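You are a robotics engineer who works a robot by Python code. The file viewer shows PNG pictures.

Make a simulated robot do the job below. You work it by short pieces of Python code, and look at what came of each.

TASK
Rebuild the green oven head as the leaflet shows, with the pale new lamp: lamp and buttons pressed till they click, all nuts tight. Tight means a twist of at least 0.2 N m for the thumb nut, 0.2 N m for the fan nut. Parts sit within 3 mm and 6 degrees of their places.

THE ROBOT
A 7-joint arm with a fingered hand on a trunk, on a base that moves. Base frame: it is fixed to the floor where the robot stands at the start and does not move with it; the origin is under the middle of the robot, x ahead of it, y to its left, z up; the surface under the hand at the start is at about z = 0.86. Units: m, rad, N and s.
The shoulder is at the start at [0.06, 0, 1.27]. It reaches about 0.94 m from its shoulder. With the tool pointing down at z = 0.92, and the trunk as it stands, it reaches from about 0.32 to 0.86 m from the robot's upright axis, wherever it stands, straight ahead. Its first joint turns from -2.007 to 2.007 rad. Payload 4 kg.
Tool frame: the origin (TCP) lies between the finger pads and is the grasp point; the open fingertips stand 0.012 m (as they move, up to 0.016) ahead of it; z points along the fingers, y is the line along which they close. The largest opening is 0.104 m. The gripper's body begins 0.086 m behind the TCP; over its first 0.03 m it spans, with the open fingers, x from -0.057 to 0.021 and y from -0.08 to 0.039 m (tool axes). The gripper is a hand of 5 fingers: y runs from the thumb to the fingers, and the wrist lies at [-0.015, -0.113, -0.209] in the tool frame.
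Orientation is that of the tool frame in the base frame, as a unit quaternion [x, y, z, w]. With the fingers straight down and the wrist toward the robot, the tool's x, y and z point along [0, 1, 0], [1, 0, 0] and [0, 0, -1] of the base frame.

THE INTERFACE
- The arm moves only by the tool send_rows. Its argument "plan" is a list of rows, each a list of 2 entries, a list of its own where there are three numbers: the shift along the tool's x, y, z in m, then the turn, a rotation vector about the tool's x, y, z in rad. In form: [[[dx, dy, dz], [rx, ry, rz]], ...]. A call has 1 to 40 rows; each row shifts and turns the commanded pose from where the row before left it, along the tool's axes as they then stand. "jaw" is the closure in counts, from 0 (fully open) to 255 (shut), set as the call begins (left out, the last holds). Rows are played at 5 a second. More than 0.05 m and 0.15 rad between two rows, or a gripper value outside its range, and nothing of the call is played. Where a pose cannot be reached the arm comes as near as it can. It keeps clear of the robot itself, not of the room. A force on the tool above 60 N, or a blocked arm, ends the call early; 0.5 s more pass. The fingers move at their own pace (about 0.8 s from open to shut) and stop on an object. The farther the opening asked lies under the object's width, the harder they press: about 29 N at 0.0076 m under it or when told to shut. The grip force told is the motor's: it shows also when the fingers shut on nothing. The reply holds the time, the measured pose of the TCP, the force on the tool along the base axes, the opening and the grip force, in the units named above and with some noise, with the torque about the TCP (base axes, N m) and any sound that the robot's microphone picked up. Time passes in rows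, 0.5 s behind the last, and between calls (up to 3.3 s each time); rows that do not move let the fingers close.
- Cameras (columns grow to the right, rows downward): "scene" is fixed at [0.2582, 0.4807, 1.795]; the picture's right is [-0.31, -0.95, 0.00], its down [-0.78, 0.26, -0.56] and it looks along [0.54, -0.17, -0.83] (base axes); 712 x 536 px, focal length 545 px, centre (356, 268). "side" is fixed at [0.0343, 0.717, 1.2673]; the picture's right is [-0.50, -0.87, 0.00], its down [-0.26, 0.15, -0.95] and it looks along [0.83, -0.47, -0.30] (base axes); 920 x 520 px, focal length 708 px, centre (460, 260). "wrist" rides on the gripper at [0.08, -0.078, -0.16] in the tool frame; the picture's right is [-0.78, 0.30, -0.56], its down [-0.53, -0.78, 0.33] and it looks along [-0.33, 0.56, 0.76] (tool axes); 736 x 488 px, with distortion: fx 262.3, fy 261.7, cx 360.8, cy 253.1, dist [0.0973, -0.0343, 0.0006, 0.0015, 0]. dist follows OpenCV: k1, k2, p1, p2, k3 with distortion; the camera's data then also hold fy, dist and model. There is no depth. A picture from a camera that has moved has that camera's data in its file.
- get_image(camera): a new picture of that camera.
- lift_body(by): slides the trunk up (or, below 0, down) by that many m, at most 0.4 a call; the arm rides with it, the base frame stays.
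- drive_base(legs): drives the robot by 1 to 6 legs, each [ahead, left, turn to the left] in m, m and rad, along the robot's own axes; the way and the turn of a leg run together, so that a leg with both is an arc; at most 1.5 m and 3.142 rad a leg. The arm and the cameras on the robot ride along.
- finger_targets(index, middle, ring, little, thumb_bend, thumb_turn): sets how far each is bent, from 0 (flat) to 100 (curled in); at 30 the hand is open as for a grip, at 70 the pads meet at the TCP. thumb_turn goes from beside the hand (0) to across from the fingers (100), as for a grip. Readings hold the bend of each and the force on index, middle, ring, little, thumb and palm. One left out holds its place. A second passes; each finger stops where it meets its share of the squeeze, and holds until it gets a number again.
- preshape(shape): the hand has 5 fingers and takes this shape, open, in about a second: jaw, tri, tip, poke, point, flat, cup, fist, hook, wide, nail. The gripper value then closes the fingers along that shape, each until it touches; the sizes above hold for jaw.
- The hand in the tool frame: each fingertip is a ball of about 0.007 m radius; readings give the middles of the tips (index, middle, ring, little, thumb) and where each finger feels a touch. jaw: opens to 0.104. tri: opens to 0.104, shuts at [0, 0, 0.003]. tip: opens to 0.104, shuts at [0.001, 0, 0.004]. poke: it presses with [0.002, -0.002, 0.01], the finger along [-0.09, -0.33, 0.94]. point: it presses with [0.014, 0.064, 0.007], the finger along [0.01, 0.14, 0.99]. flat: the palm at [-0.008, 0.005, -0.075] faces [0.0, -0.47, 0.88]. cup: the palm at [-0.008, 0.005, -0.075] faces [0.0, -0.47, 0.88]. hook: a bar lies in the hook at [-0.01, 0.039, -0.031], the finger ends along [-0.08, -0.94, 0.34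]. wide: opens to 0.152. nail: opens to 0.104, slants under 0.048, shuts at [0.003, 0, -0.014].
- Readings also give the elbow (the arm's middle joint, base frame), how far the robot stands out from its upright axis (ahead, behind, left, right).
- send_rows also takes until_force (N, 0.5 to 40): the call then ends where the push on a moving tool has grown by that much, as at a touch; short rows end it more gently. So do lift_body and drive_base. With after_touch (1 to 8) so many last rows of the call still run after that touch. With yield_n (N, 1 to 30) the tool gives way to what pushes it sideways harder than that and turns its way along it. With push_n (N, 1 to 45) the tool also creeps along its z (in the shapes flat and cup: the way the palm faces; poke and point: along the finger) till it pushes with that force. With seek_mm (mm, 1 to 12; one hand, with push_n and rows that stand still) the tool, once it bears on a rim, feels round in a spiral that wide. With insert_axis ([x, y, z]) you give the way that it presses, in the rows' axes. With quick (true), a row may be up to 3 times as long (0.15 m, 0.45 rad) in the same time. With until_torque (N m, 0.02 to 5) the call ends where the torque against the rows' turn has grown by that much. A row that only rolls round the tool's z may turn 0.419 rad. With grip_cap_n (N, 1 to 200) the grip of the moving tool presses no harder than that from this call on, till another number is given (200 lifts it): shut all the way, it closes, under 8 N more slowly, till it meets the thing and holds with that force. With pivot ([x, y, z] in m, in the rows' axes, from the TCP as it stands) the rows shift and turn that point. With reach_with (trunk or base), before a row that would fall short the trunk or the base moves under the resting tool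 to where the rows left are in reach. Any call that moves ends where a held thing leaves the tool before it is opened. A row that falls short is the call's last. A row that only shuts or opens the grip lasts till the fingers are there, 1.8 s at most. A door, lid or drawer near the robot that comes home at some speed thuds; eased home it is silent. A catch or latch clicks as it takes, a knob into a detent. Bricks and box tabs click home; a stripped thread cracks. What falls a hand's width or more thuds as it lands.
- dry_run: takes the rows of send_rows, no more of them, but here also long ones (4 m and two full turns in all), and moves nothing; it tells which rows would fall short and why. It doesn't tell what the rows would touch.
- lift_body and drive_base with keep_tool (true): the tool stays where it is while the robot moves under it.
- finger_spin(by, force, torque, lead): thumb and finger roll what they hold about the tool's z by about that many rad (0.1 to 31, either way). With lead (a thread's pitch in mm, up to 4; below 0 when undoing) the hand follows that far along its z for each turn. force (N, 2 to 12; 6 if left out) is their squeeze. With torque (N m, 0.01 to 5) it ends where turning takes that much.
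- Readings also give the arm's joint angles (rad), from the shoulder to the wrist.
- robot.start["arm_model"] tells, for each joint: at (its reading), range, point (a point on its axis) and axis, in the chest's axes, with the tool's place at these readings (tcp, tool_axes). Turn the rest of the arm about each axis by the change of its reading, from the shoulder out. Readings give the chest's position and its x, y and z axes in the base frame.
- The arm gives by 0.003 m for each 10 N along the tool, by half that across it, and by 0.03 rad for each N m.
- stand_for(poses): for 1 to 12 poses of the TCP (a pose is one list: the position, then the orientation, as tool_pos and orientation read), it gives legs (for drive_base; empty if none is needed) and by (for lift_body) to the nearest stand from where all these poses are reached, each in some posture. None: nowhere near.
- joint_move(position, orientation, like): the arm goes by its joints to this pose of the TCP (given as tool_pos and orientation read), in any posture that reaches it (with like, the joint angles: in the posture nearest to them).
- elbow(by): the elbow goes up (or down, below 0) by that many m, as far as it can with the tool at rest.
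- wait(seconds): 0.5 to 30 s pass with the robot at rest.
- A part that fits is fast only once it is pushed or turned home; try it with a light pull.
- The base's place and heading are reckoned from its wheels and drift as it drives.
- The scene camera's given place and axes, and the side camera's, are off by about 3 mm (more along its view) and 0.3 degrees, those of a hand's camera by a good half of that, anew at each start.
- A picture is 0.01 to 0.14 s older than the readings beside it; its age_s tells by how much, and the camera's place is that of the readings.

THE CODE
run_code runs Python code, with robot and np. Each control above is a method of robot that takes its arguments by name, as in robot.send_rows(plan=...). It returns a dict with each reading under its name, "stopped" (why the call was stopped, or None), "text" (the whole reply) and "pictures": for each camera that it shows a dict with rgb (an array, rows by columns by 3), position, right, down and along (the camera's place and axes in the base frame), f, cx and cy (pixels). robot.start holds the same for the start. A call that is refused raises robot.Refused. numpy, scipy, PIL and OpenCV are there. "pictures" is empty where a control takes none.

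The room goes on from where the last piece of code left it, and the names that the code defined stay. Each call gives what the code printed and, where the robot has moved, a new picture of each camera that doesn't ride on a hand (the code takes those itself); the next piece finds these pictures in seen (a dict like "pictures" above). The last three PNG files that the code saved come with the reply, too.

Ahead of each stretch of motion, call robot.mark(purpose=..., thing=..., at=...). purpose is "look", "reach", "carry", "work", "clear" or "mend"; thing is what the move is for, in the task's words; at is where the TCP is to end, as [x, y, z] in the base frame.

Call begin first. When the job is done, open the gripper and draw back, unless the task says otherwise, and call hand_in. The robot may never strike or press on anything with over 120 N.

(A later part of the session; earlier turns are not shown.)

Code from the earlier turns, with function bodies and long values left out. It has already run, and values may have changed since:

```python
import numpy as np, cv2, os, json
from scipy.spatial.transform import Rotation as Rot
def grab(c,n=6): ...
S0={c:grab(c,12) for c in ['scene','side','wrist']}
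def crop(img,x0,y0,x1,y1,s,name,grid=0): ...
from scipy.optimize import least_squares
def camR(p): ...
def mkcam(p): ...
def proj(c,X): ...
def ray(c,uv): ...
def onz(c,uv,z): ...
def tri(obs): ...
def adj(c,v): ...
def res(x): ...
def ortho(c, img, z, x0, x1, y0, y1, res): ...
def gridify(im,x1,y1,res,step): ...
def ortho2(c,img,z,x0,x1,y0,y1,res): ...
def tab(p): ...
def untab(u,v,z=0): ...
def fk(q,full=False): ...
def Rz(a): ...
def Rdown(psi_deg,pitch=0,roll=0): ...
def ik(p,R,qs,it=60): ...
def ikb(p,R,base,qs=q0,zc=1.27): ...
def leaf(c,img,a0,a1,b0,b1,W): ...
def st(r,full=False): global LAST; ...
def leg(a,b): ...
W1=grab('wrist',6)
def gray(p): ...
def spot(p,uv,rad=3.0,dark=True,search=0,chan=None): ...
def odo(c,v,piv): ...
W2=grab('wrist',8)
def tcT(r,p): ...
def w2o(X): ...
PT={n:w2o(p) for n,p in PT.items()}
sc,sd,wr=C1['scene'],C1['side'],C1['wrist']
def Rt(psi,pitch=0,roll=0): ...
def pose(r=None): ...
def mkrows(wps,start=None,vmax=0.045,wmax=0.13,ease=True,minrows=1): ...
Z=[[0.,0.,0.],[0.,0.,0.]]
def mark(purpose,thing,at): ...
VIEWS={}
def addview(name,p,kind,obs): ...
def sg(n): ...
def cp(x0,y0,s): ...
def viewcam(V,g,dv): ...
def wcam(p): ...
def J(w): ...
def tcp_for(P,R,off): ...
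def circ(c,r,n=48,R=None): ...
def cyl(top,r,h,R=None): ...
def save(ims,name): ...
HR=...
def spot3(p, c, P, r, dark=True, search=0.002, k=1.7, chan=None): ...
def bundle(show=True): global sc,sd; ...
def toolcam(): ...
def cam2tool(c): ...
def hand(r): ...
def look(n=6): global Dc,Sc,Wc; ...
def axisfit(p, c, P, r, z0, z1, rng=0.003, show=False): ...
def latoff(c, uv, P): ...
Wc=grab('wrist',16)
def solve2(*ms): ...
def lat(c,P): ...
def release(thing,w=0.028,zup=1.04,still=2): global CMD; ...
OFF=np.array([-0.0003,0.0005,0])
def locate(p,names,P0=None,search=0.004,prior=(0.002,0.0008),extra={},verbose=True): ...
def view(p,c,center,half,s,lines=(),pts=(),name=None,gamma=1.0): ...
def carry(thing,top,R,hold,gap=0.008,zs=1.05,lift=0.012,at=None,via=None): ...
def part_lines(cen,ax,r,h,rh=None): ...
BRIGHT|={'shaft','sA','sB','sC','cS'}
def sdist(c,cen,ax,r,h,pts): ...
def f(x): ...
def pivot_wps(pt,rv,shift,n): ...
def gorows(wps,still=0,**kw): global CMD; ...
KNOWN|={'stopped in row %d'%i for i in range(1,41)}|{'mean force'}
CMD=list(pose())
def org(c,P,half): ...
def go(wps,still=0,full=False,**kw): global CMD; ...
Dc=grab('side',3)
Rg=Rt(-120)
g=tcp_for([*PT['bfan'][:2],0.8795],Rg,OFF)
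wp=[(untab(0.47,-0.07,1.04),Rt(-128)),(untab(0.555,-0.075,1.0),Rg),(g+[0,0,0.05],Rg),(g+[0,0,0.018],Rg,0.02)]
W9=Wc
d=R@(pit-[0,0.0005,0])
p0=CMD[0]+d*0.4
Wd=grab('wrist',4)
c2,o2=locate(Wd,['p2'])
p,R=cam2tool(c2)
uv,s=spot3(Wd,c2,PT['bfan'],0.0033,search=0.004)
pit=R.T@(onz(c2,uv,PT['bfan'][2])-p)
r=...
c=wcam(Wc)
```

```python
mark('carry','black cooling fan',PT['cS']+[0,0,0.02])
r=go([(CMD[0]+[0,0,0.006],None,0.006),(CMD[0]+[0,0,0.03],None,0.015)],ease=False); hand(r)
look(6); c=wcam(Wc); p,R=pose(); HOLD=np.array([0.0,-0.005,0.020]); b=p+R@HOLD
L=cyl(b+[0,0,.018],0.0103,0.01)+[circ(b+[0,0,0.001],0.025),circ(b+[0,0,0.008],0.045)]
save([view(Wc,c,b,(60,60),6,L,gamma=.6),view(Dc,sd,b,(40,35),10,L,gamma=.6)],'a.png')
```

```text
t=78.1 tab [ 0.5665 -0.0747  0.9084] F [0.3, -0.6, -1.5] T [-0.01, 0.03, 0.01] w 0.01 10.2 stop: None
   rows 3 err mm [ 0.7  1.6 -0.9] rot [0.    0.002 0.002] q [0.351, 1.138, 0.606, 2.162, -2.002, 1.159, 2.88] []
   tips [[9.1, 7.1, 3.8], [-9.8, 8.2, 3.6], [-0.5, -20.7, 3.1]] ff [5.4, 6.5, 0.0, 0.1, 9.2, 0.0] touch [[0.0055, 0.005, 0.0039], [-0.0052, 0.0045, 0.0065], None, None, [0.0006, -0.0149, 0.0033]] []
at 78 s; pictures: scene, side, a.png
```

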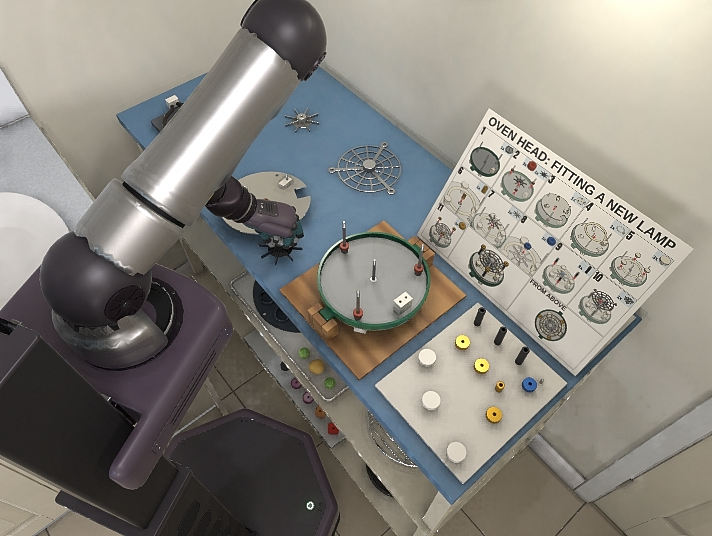

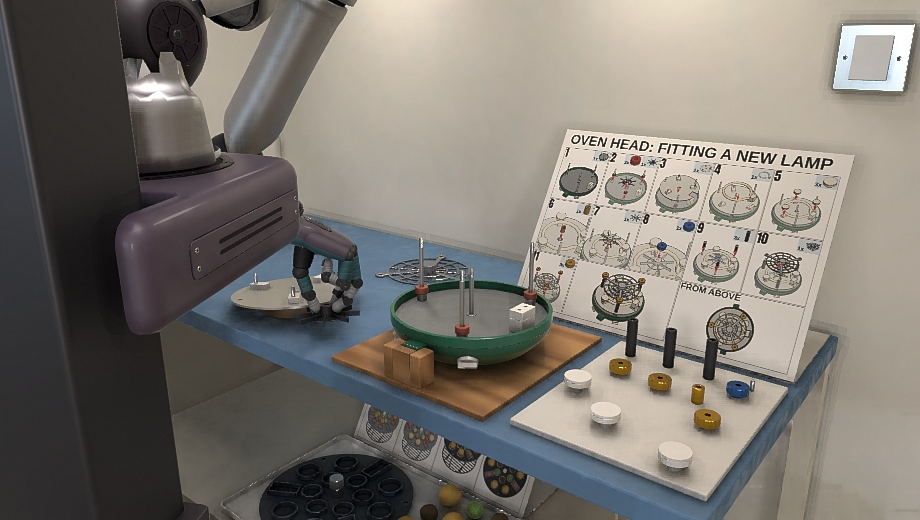

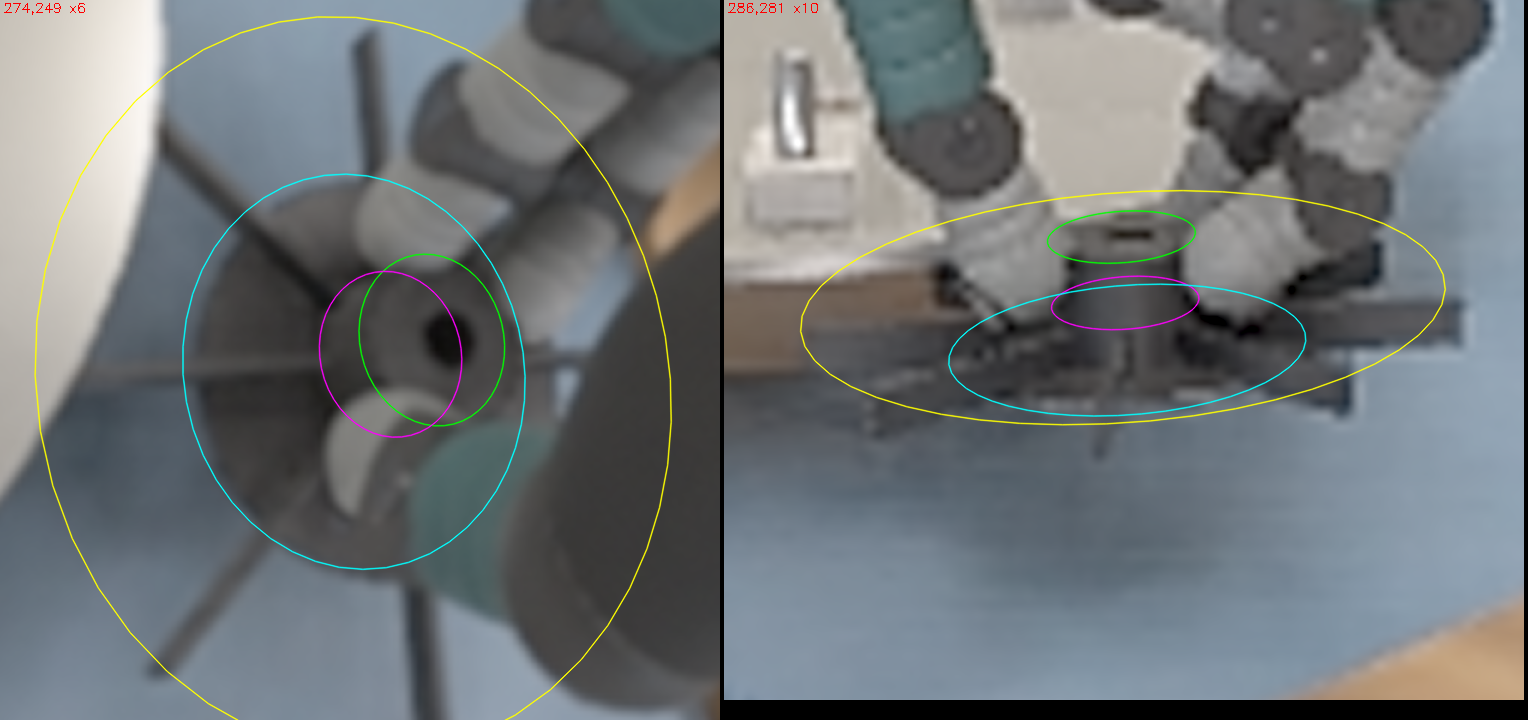

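```python
HOLD=np.array([-0.0015,-0.0042,0.020])
def carry(thing,top,R,hold,gap=0.006,zs=1.05,at=None,via=None,vmax=0.04,lift=0.012):
    tgt=tcp_for(np.asarray(top)+[0,0,gap],R,hold); p0=CMD[0]; zs=max(zs,tgt[2]+0.02)
    wp=[(p0+[0,0,lift],None,0.015),(p0*[1,1,0]+[0,0,max(zs-0.025,p0[2]+lift+0.005)],None),((p0*0.75+tgt*0.25)*[1,1,0]+[0,0,zs],R if via is None else via),((p0*0.06+tgt*0.94)*[1,1,0]+[0,0,zs],R),(tgt+[0,0,0.012],R,0.02),(tgt,R,0.004)]
    t=robot.dry_run(plan=mkrows(wp,vmax=vmax)[0])['text']
    if not t.startswith('every row is in reach'): print(t); return None
    mark('carry',thing,tgt if at is None else at)
    r=go(wp,vmax=vmax,still=1); hand(r); return r
r=carry('black cooling fan',PT['shaft'],Rg,HOLD,zs=1.055,at=PT['cS']+[0,0,0.02])
look(10); c=wcam(Wc); p,R=pose(); b=p+R@HOLD
c,o=locate(Wc,['sB'])
for n in ['shaft','sA','sB']: print(n,axisfit(Wc,c,PT[n],0.0028,0.92 if n=='shaft' else 0.94,0.94 if n=='shaft' else 0.98)[::2])
print(org(c,b,(55,55)),org(sd,b,(42,22)))
save([view(Wc,c,b,(55,55),9,gamma=0.55)],'a.png'); save([view(Dc,sd,b,(42,22),18,gamma=0.6)],'c.png')
view(Wc,c,(300,250),(300,230),2.4,[],[PT[n] for n in PT],'b.png')
```

```text
t=81.5 tab [ 0.3757 -0.1588  1.0057] F [-0.1, -1.0, -1.0] T [0.0, -0.03, 0.0] w 0.01 9.7 stop: None
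   rows 15 err mm [1.2 1.8 0.9] rot [ 0.002 -0.     0.002] q [1.033, 0.749, 0.623, 2.244, -2.143, 0.74, 2.398] []
   tips [[9.1, 7.1, 3.8], [-9.8, 8.2, 3.6], [-0.5, -20.7, 3.1]] ff [5.3, 5.9, 0.1, 0.0, 9.0, 0.0] touch [[0.0052, 0.0049, 0.0039], [-0.0056, 0.0051, 0.0052], None, None, [0.0001, -0.0152, 0.0026]] []
   cam corr [ 0.002  -0.0004 -0.0002  0.0009 -0.0011  0.0003] {'sB': [-0.0, -0.1]}
shaft (np.float64(-0.0012499999999999955), np.float64(0.0025500000000000006))
sA (np.float64(0.0007000000000000096), np.float64(0.0028000000000000013))
sB (np.float64(-0.0011499999999999952), np.float64(0.002750000000000001))
(282, 257) (427, 241)
at 81 s; pictures: scene, side, a.png, c.png, b.png
```

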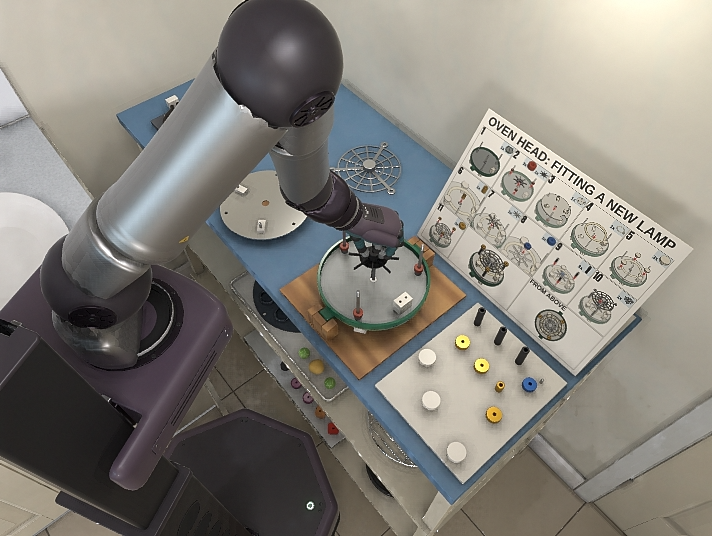

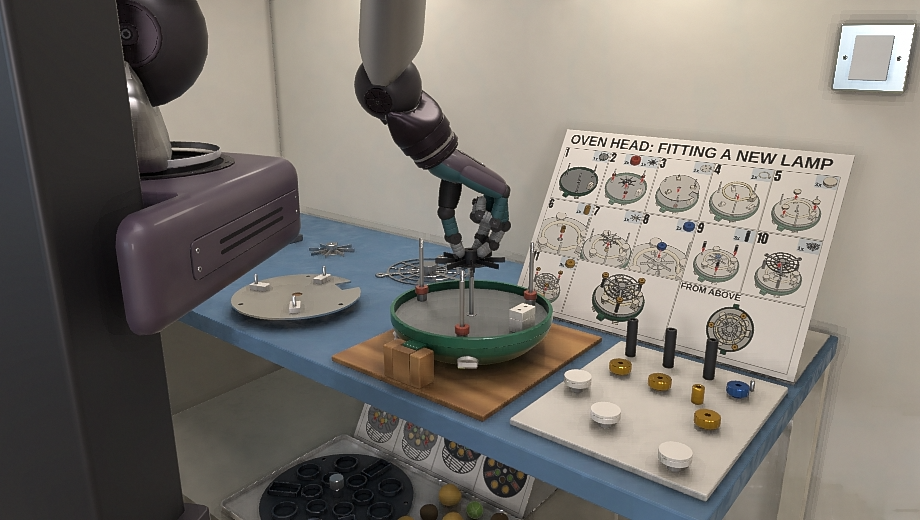

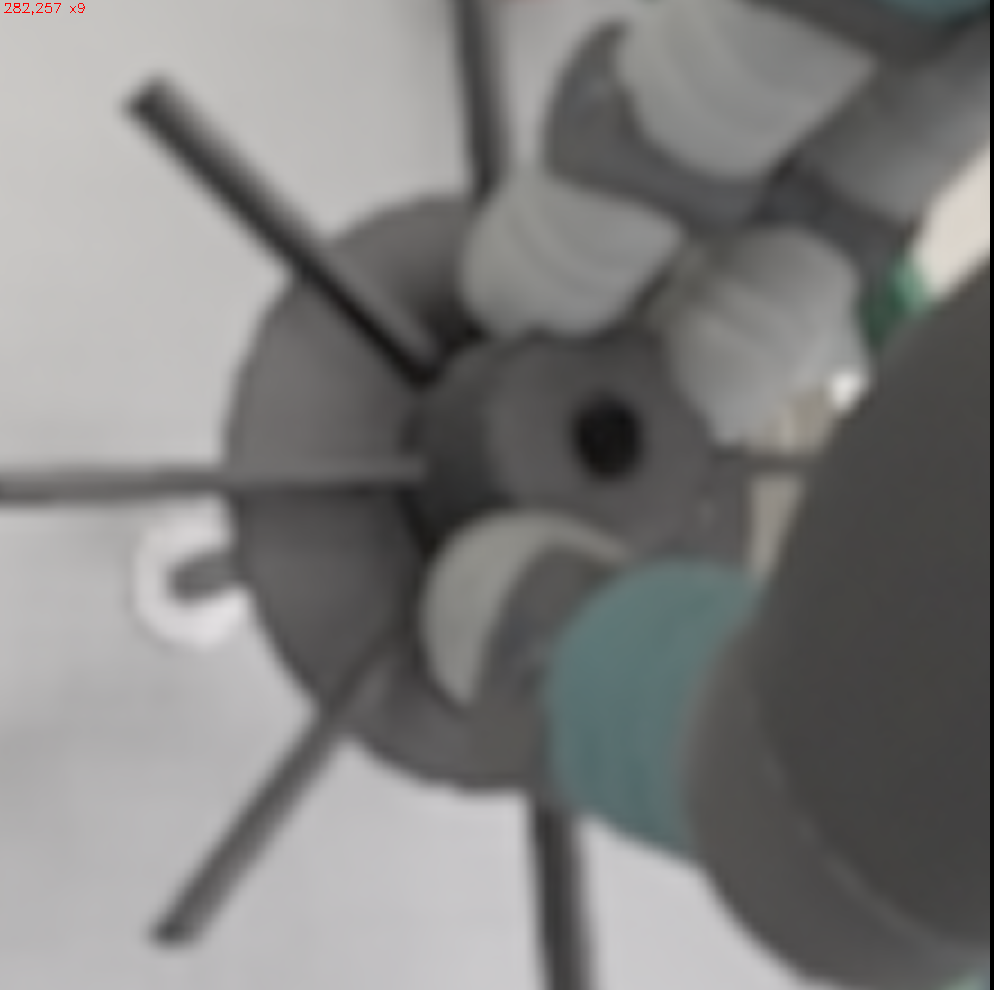

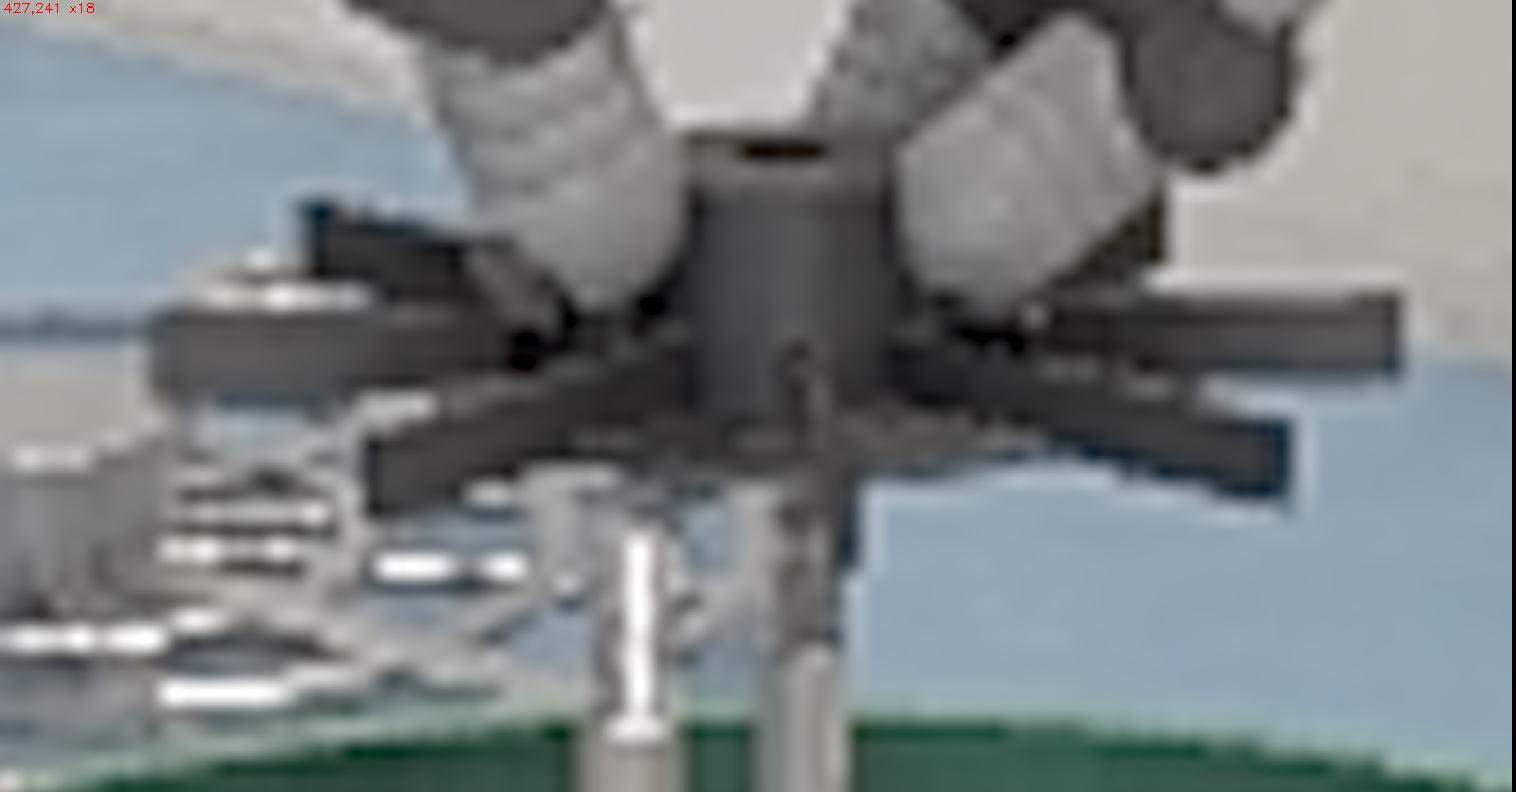

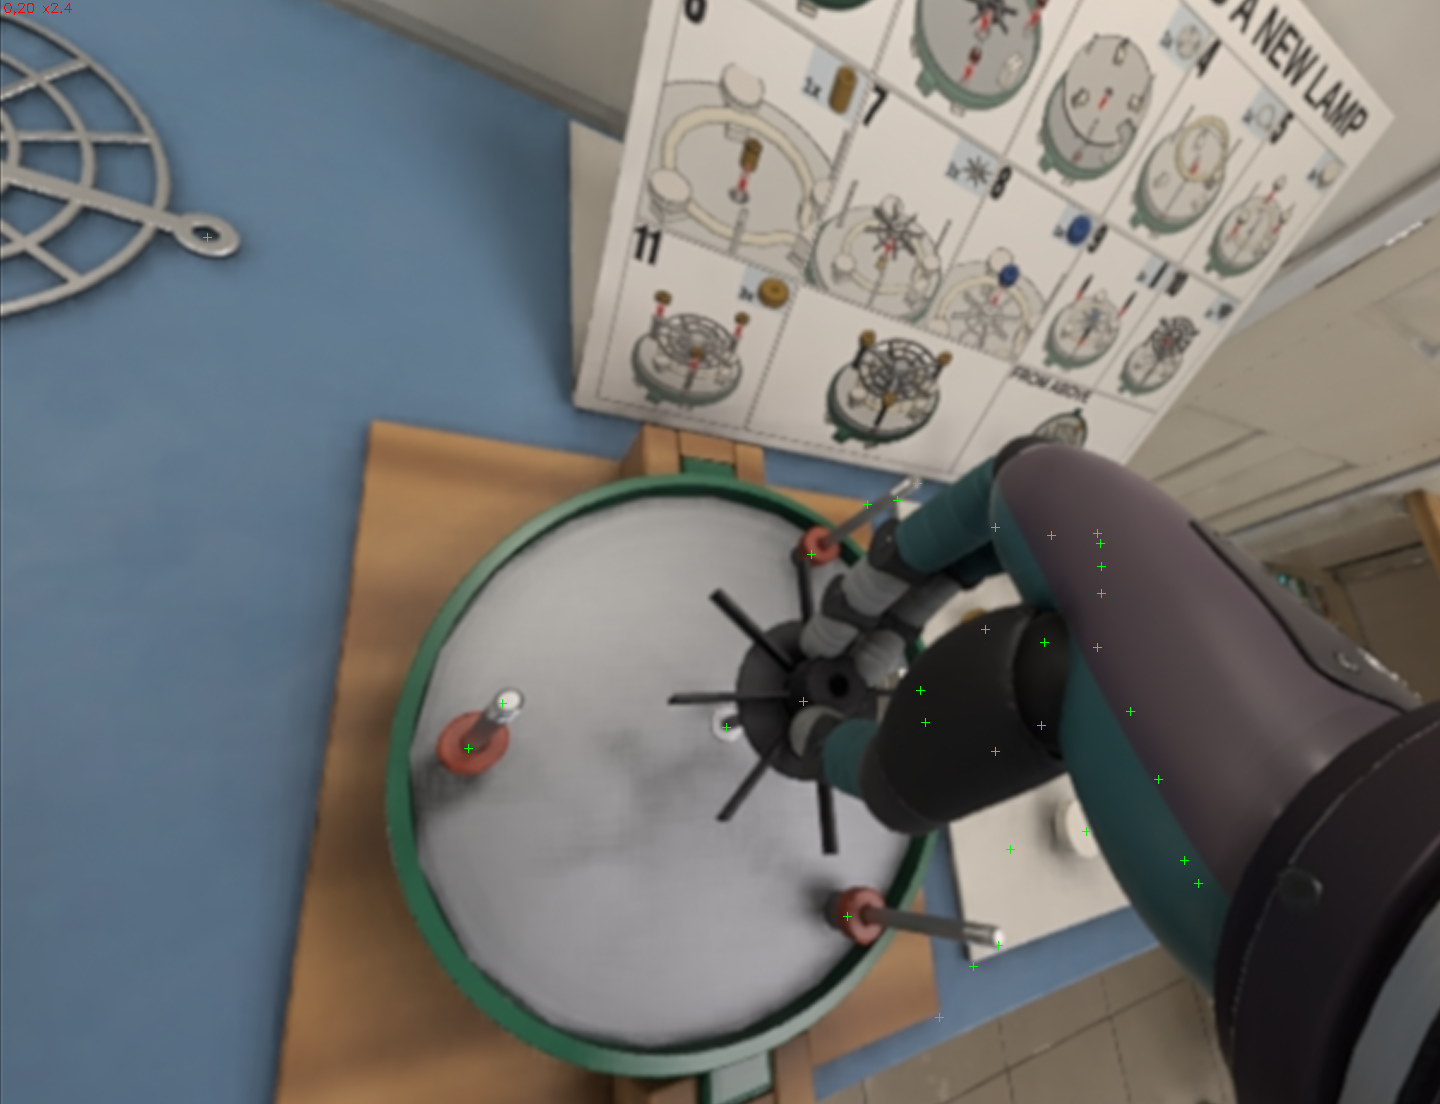

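```python
def locate(p,names,rods=(),search=0.004,prior=(0.002,0.0008),extra={},verbose=True,c=None):
    c=c or wcam(p); o=dict(extra); ro=[]
    for n in names:
        uv,s=spot3(p,c,PT[n],HR[n],dark=n not in BRIGHT,search=search)
        if uv is not None and s>12: o[n]=(uv,0.35 if n in BRIGHT else 0.25)
    for n,z0,z1 in rods:
        off,l,rr=axisfit(p,c,PT[n],0.0028,z0,z1,0.0025); ro.append((n,proj(c,PT[n]*[1,1,0]+l*off+[0,0,(z0+z1)/2]),rr))
    def f(v):
        cc=adj(c,v); r=[(proj(cc,PT[n])-uv)/sg_ for n,(uv,sg_) in o.items()]+[[latoff(cc,uv,PT[n])[0]/0.00015] for n,uv,_ in ro]
        return np.r_[np.concatenate(r),v[:3]/prior[0],v[3:]/prior[1]]
    s=least_squares(f,np.zeros(6),loss='soft_l1',f_scale=2,x_scale=1e-3); c2=adj(c,s.x)
    if verbose: print('   cam corr',s.x,{n:np.round(proj(c2,PT[n])-uv,1).tolist() for n,(uv,_) in o.items()},[(n,round(latoff(c2,uv,PT[n])[0]*1e3,2),round(rr*1e3,2)) for n,uv,rr in ro])
    return c2,o
a=cp(282,257,9); a2=cp(427,241,18)
c,o=locate(Wc,['sA','sC'],[('sB',0.945,0.985),('sC',0.945,0.985)],extra={'cS':(a(196,580),0.4)})
def circdist(c,cen,ax,r,pts): return sdist(c,cen,ax,r,0.0,pts)
wd=[a(*q) for q in [(450,194),(370,213),(270,300),(232,400),(226,450),(245,590),(290,680),(380,762),(480,795),(520,793)]]
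def f(x):
    b0=x[:3]; ax=np.array([x[3],x[4],1]); ax/=np.linalg.norm(ax)
    return np.r_[sdist(c,b0+ax*0.0008,ax,x[5],0.0016,wd),proj(c,b0+ax*x[6])-a(607,438),proj(sd,b0+ax*x[6])-a2(784,150),
       proj(sd,b0+ax*0.0045)-a2(780,352),(x[6]-0.018)/0.001,(x[5]-0.025)/0.002]
s=least_squares(f,np.r_[b,0,0,0.025,0.018],x_scale=[1e-3]*3+[.1,.1,1e-3,1e-3]); print(s.x,np.round(s.fun,2))
e=s.x[:3]-PT['shaft']; print('offset',e,'shaft in side',axisfit(Dc,sd,PT['shaft'],0.0028,0.93,0.96,0.0015)[::2])
p,R=cam2tool(c); print('true-cmd',p-CMD[0])
```

```text
cam corr [-0.0032  0.0008  0.0025  0.0018 -0.0004  0.0008] {'cS': [-0.1, 0.2], 'sA': [-0.4, -0.6], 'sC': [0.2, -0.2]} [('sB', np.float64(-0.16), np.float64(2.7)), ('sC', np.float64(-0.03), np.float64(2.9))]
[ 0.7989  0.269   0.9854  0.0107 -0.0244  0.0255  0.0182] [-0.17  0.27  0.33 -0.14 -0.28 -0.23  0.07  0.13  0.17 -0.08  0.28 -0.18 -0.15  0.64 -0.17 -0.47  0.23  0.24]
offset [0.0015 0.0014 0.0066] shaft in side (np.float64(0.00014999999999999714), np.float64(0.0032500000000000025))
true-cmd [0.0006 0.001  0.0004]
at 81 s; pictures: none, as the robot has not moved
```

```python
INC=c['R'].T@(s.x[:3]-c['t'])   # the bore's mouth in the camera's frame
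p0=CMD[0]-np.array([0.0012,0.0009,0])
r=go([(p0-[0,0,0.0045],None,0.0015)],ease=False,until_force=3)
Wc=grab('wrist',8); c=wcam(Wc); uv,_=spot3(Wc,c,PT['cS'],0.0065,False,k=1.3)
c,o=locate(Wc,['sA','sC'],[('sB',0.945,0.985),('sC',0.945,0.985)]); e=c['t']+c['R']@INC-PT['shaft']; p,R=cam2tool(c); print('offset',e,'true-cmd',p-CMD[0])
Dc=grab('side',6); save([view(Dc,sd,b,(42,22),18,gamma=0.6)],'c.png')
```

```text
t=82.7 tab [ 0.3742 -0.1595  0.9996] F [-1.1, -0.4, -1.0] T [0.02, 0.0, 0.01] w 0.01 10.0 stop: None
   rows 4 err mm [ 1.2  1.5 -0.7] rot [-0.002  0.     0.004] q [1.033, 0.768, 0.618, 2.239, -2.162, 0.747, 2.409] []
   cam corr [-0.0036  0.0022  0.0023 -0.0002 -0.0005 -0.0001] {'sA': [-0.3, -0.4], 'sC': [0.0, -0.4]} [('sB', np.float64(-0.29), np.float64(2.75)), ('sC', np.float64(-0.03), np.float64(2.9))]
offset [0.0007 0.0003 0.0021] true-cmd [0.001  0.0008 0.0003]
at 83 s; pictures: scene, side, c.png
```

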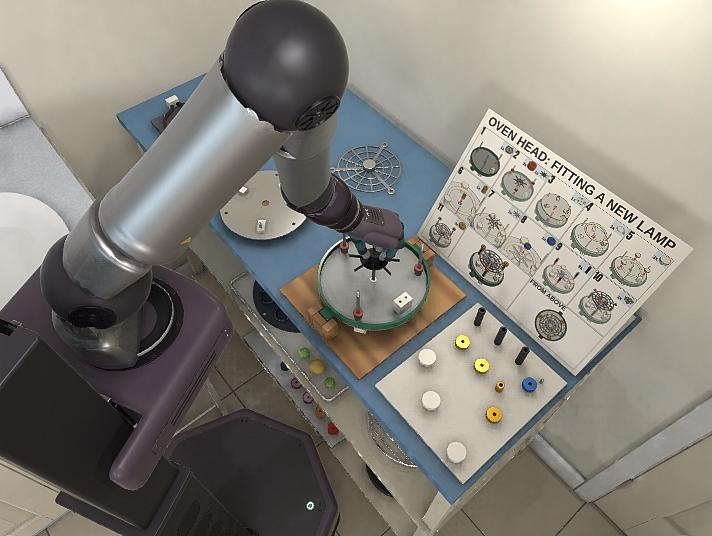

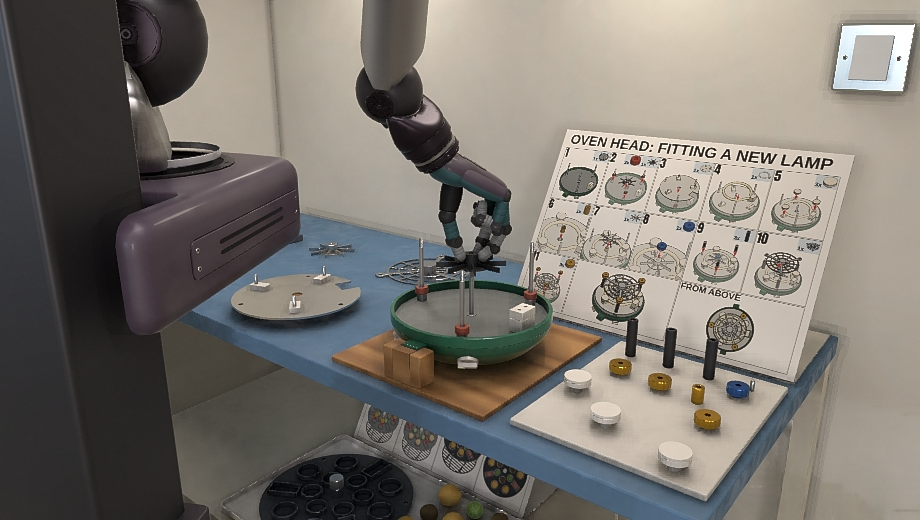

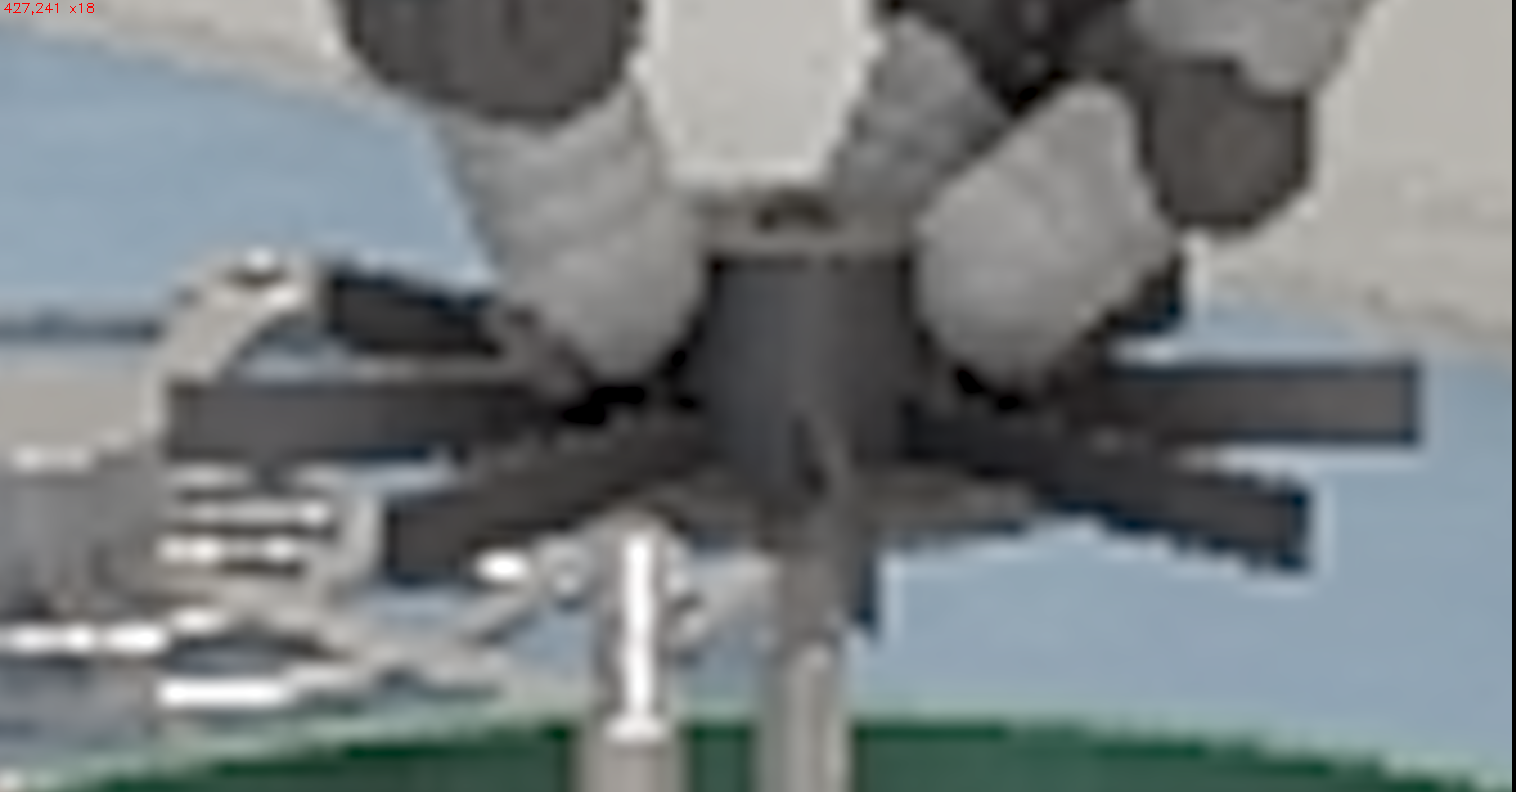

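```python
p0=CMD[0]-np.array([0.0006,0.0003,0])
r=go([(p0-[0,0,0.007],None,0.0014),(p0-[0,0,0.061],None,0.005),(p0-[0,0,0.070],None,0.0012)],ease=False,until_force=5); hand(r)
look(3); c=wcam(Wc); p,R=pose(); b=p+R@HOLD; print(b)
save([view(Wc,c,b,(60,60),6,gamma=.6),view(Dc,sd,b+[0,0,0.02],(50,50),8,gamma=.6)],'a.png')
```

```text
t=85.0 tab [ 0.3721 -0.1601  0.9854] F [0.3, -0.6, 0.4] T [0.0, 0.02, -0.02] w 0.0106 10.0 stop: stopped in row 9: the force on the tool changed by as much as was asked; the commanded pose now lies on the row's line, as far along as the tool got
   rows 24 err mm [ 0.1  0.4 55.1] rot [ 0.002 -0.     0.002] q [1.031, 0.822, 0.606, 2.229, -2.218, 0.775, 2.443] []
   tips [[9.5, 6.8, 4.1], [-9.8, 8.2, 3.6], [-1.2, -19.9, 3.5]] ff [5.3, 5.9, 0.0, 0.1, 9.2, 0.0] touch [[0.0056, 0.0036, 0.0039], [-0.0057, 0.0038, 0.0044], None, None, [-0.0003, -0.0146, 0.0038]] []
[0.7957 0.2669 0.9654]
at 85 s; pictures: scene, side, a.png
```

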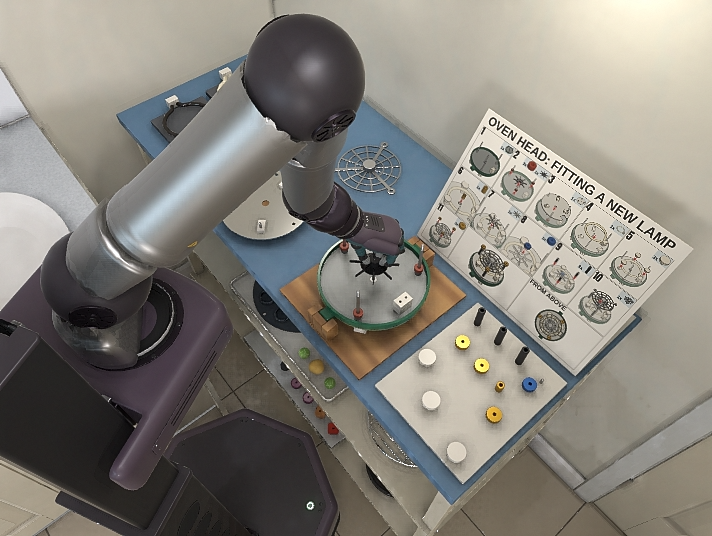

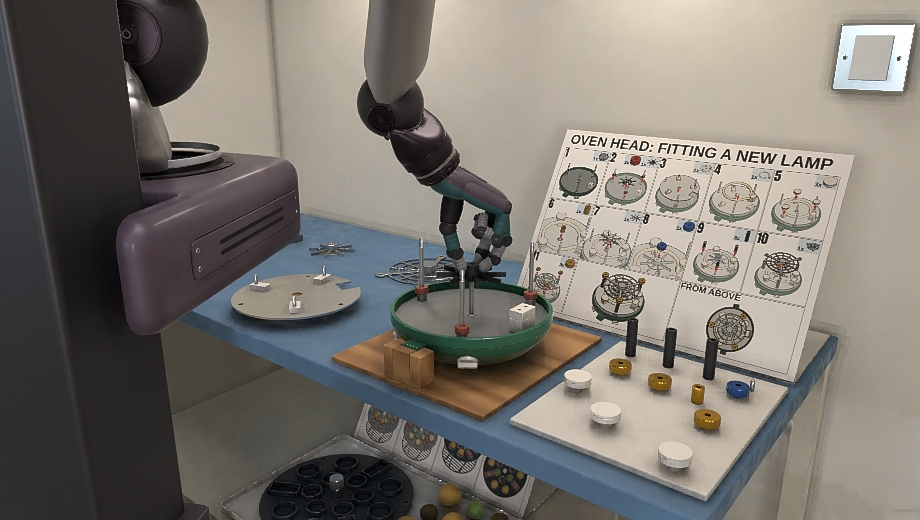

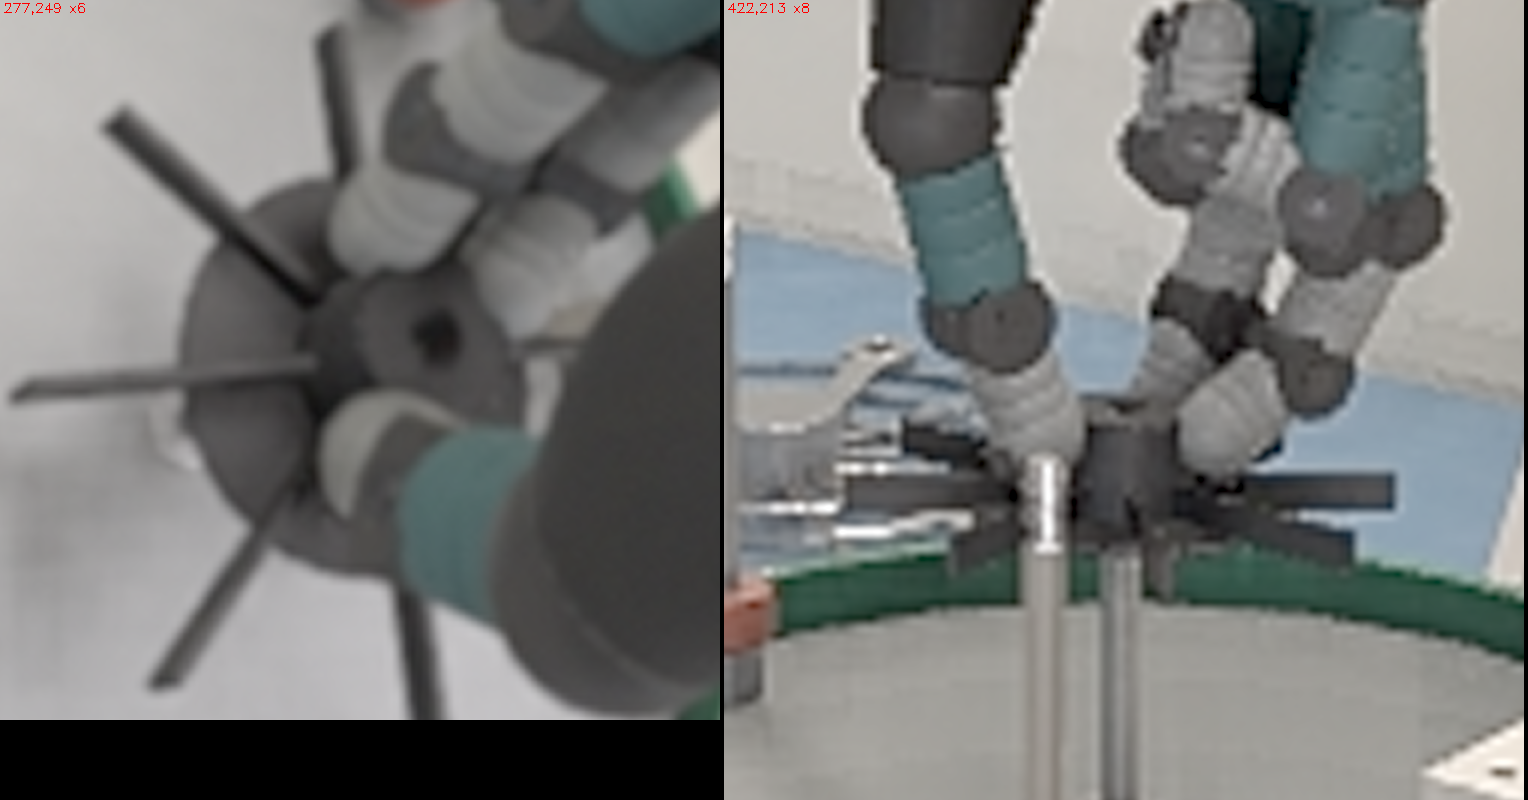

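```python
look(8)
c,o=locate(Wc,['sA','sC'],[('sB',0.945,0.985),('sC',0.945,0.985)]); e=c['t']+c['R']@INC-PT['shaft']; p,R=cam2tool(c); print('offset if fixed in hand',e,'true-cmd',p-CMD[0])
uv,_=spot3(Wc,c,e+PT['shaft']+[0,0,0.018],0.003,search=0.003); print('top hole',onz(c,uv,PT['shaft'][2]+e[2]+0.018)-PT['shaft'])
print('side hub',axisfit(Dc,sd,PT['shaft'],0.0103,0.972,0.979,0.002)[::2])
L=[circ(PT['shaft']+[0,0,e[2]+0.0008],0.0255),circ(PT['shaft']+[0,0,e[2]+0.018],0.0033),circ(PT['shaft']+[0,0,e[2]+0.0075],0.045)]
save([view(Wc,c,b,(45,45),9,L,gamma=.6),view(Dc,sd,b,(40,25),10,L,gamma=.6)],'a.png')
```

```text
cam corr [-0.0032  0.0009  0.0046  0.0005 -0.0007 -0.0012] {'sA': [-0.3, -0.4], 'sC': [-0.1, -0.3]} [('sB', np.float64(-0.33), np.float64(2.7)), ('sC', np.float64(-0.01), np.float64(2.9))]
offset if fixed in hand [-0.0006  0.     -0.0128] true-cmd [0.0002 0.0008 0.0003]
top hole [-0.0011 -0.0007  0.0052]
side hub (np.float64(-0.0004500000000000027), np.float64(0.010549999999999995))
at 85 s; pictures: a.png
```

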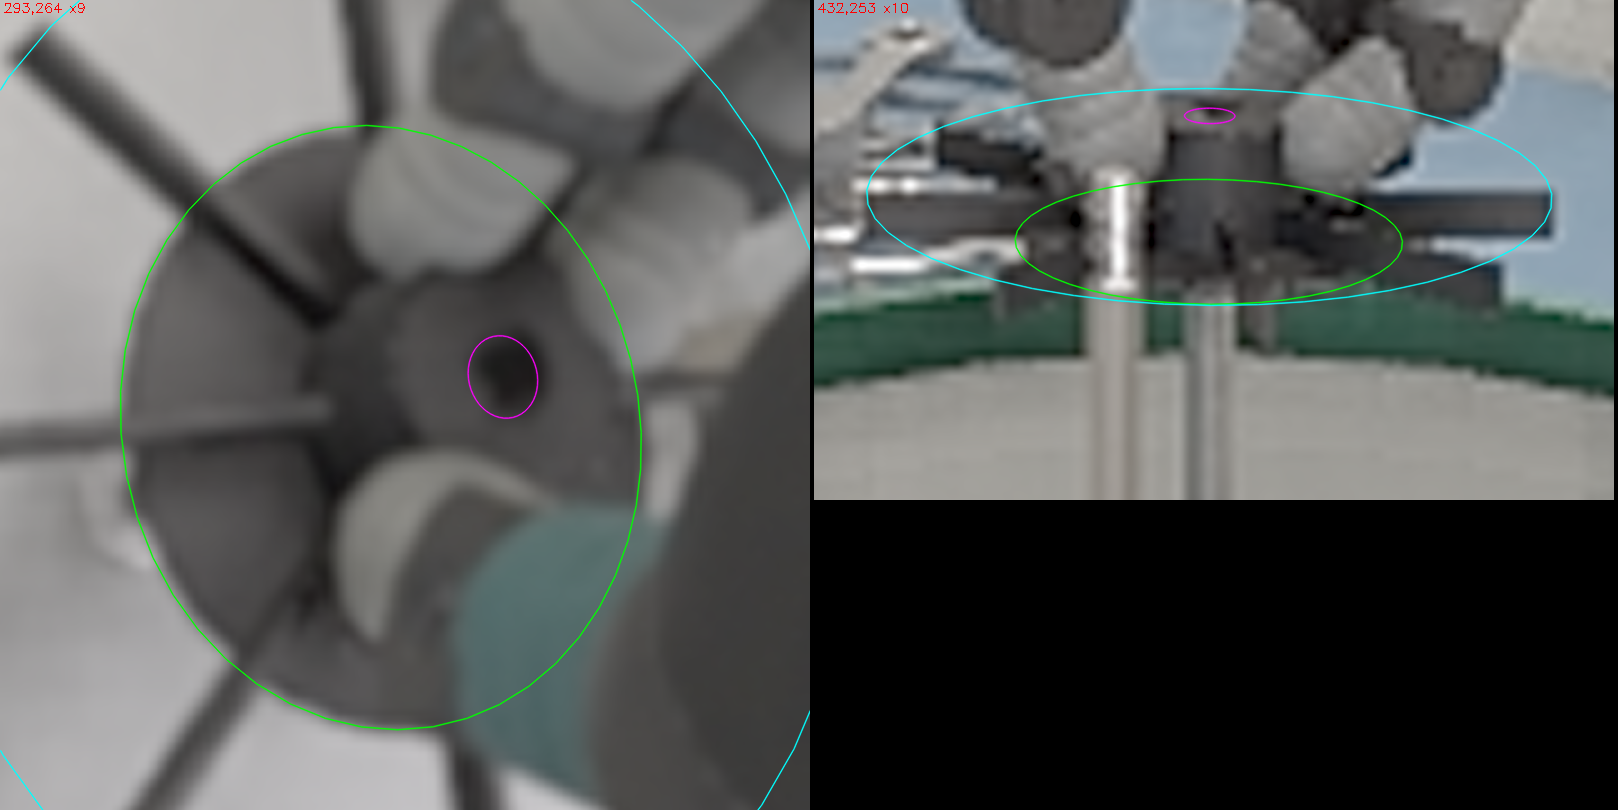

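```python
p0=CMD[0]+np.array([0.0007,0.0003,0])
r=go([(p0,None,0.001),(p0-[0,0,0.003],None,0.001),(p0-[0,0,0.046],None,0.005),(p0-[0,0,0.055],None,0.0012)],ease=False,until_force=5); hand(r)
look(3); c=wcam(Wc); p,R=pose(); b=p+R@HOLD; print(b)
save([view(Wc,c,b,(60,60),6,gamma=.6),view(Dc,sd,b+[0,0,0.02],(50,50),8,gamma=.6)],'a.png')
```

```text
t=89.6 tab [ 0.374  -0.1602  0.9336] F [-0.6, 0.2, 0.4] T [-0.01, -0.02, 0.02] w 0.0097 9.8 stop: stopped in row 20: the force on the tool changed by as much as was asked; the commanded pose now lies on the row's line, as far along as the tool got
   rows 20 err mm [1.2 0.7 3.2] rot [ 0.002 -0.     0.002] q [1.011, 1.009, 0.56, 2.176, -2.372, 0.871, 2.536] []
   tips [[8.6, 6.8, 3.8], [-9.8, 8.2, 3.6], [-0.3, -20.1, 2.8]] ff [7.5, 6.5, 0.0, 0.0, 9.0, 0.1] touch [[0.0052, 0.004, 0.0053], [-0.006, 0.0034, 0.0045], None, None, [0.0005, -0.015, 0.0033]] []
[0.7975 0.2675 0.9136]
at 90 s; pictures: scene, side, a.png
```

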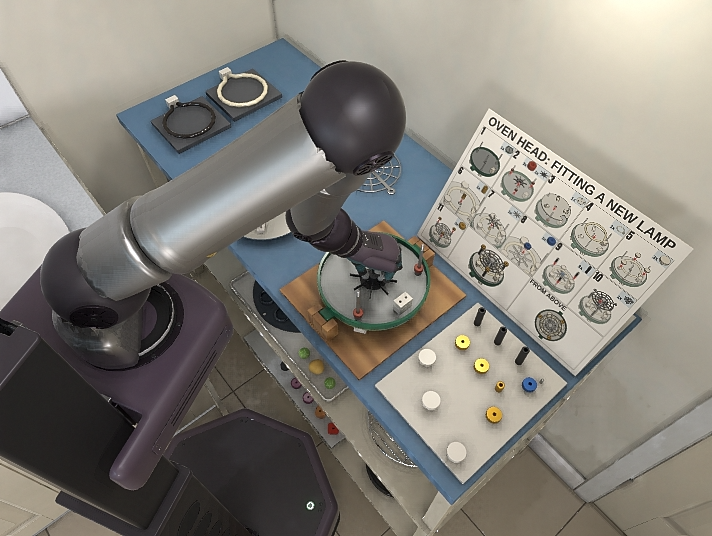

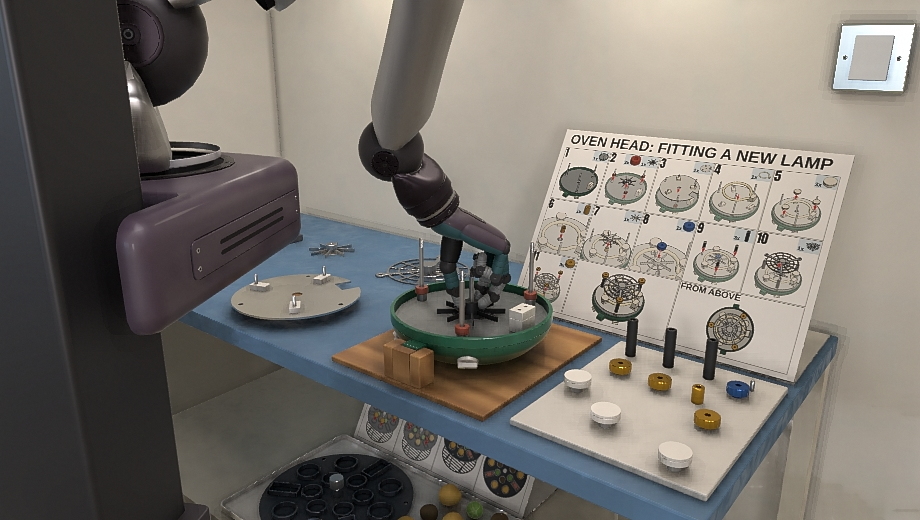

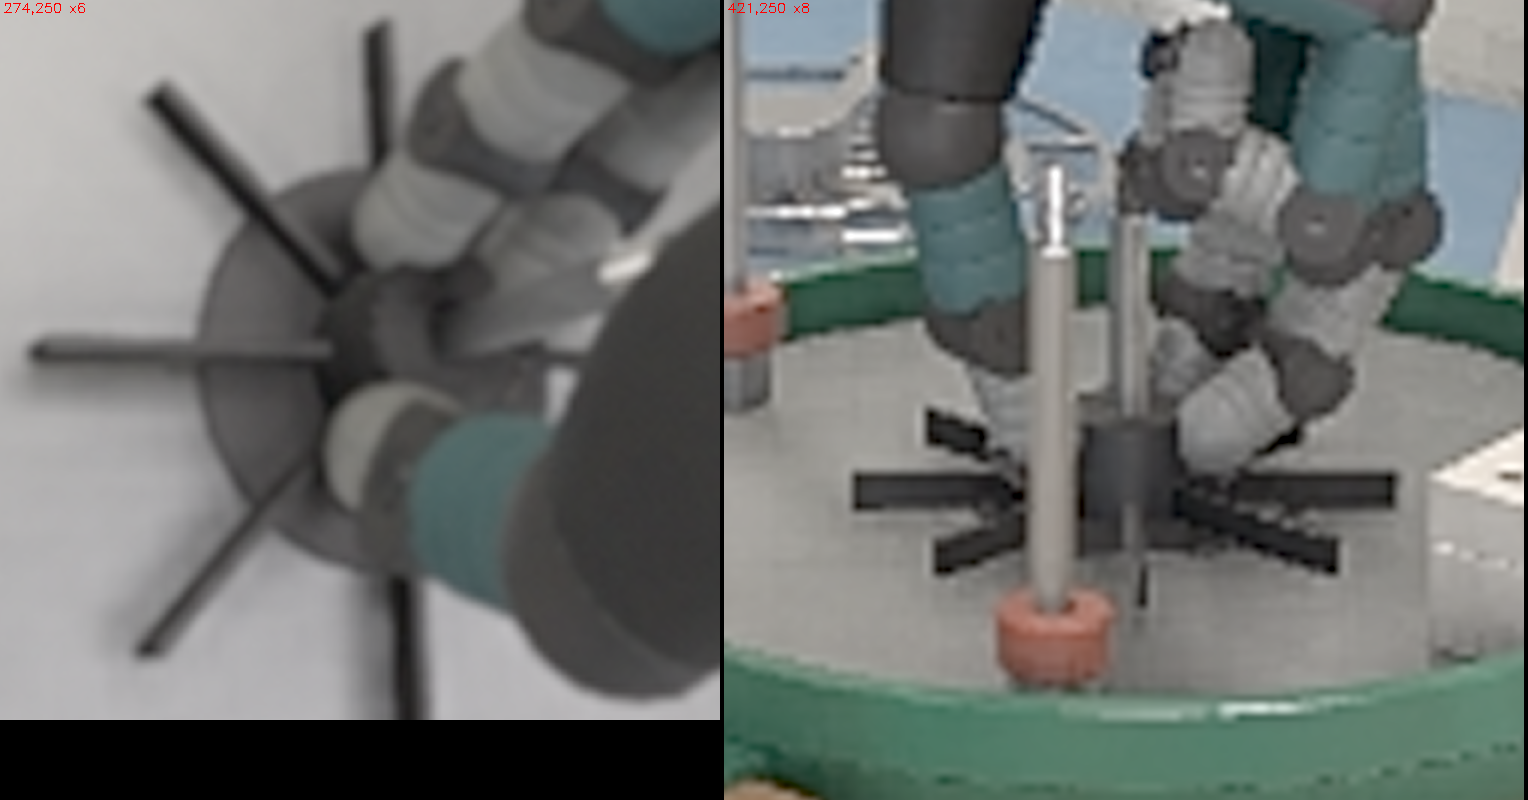

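```python
r=release('black cooling fan',w=0.036,zup=1.04)
c9,o=locate(W9,['p2'],extra={'pc':(np.array([237,457])/2,.4),'g1':(np.array([314,46])/2,.6),'g3':(np.array([631,112])/2,.8),'sC':(np.array([1276,533])/2,.8),'b1':(np.array([806,739])/2,1.0)})
uv,_=spot3(W9,c9,PT['pc'],0.0075,search=0.003); o['pc']=(uv,.3); addview('W9',W9,'w',o); bundle(False); c9=VIEWS['W9']['c']
for n in ['pc','p1','p2','p3','q1','q2','q3']: print(n,tab(PT[n]),np.linalg.norm((PT[n]-PT['pc'])[:2]),np.degrees(np.arctan2(*(tab(PT[n])-tab(PT['pc']))[1::-1])))
crop(W9,185,270,270,345,12,'a.png',10)
save([view(S0['side'],sd,PT['q3']-[0,0,.015],(16,18),18),view(S0['side'],sd,PT['q1']-[0,0,.015],(20,18),18)],'b.png')
save([view(S0['scene'],sc,PT['q3']-[0,0,.015],(12,14),20),view(W2,VIEWS['W2']['c'],PT['q3']-[0,0,.015],(16,20),14),view(W1,VIEWS['W1']['c'],PT['q3']-[0,0,.015],(16,20),14)],'c.png')
```

```text
t=92.2 tab [ 0.3727 -0.1602  1.0377] F [0.3, -0.2, 0.7] T [0.02, 0.02, -0.01] w 0.0369 0.0 stop: None
[]
   cam corr [-0.0016 -0.0002 -0.0001 -0.      0.0004 -0.0001] {'pc': [-0.3, -0.2], 'g1': [0.2, 0.3], 'g3': [0.5, -0.1], 'sC': [-0.3, -0.3], 'b1': [0.5, -0.6], 'p2': [0.1, 0.1]} []
pc [ 0.696  -0.1203  0.8797] 0.0 0.0
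p1 [ 0.7288 -0.0379  0.8789] 0.08870540756951159 68.29882456842154
p2 [ 0.6094 -0.1332  0.8794] 0.0875185555304337 -171.56180058705564
p3 [ 0.7514 -0.1891  0.8791] 0.08834710490394289 -51.139173093168935
q1 [ 0.7659 -0.096   0.9039] 0.07402317202637582 19.2055625085718
q2 [ 0.7133 -0.1927  0.9043] 0.07437794966131198 -76.54523641301336
q3 [ 0.6395 -0.071   0.9034] 0.07503439340074743 138.88520690120276
at 92 s; pictures: scene, side, a.png, b.png, c.png
```

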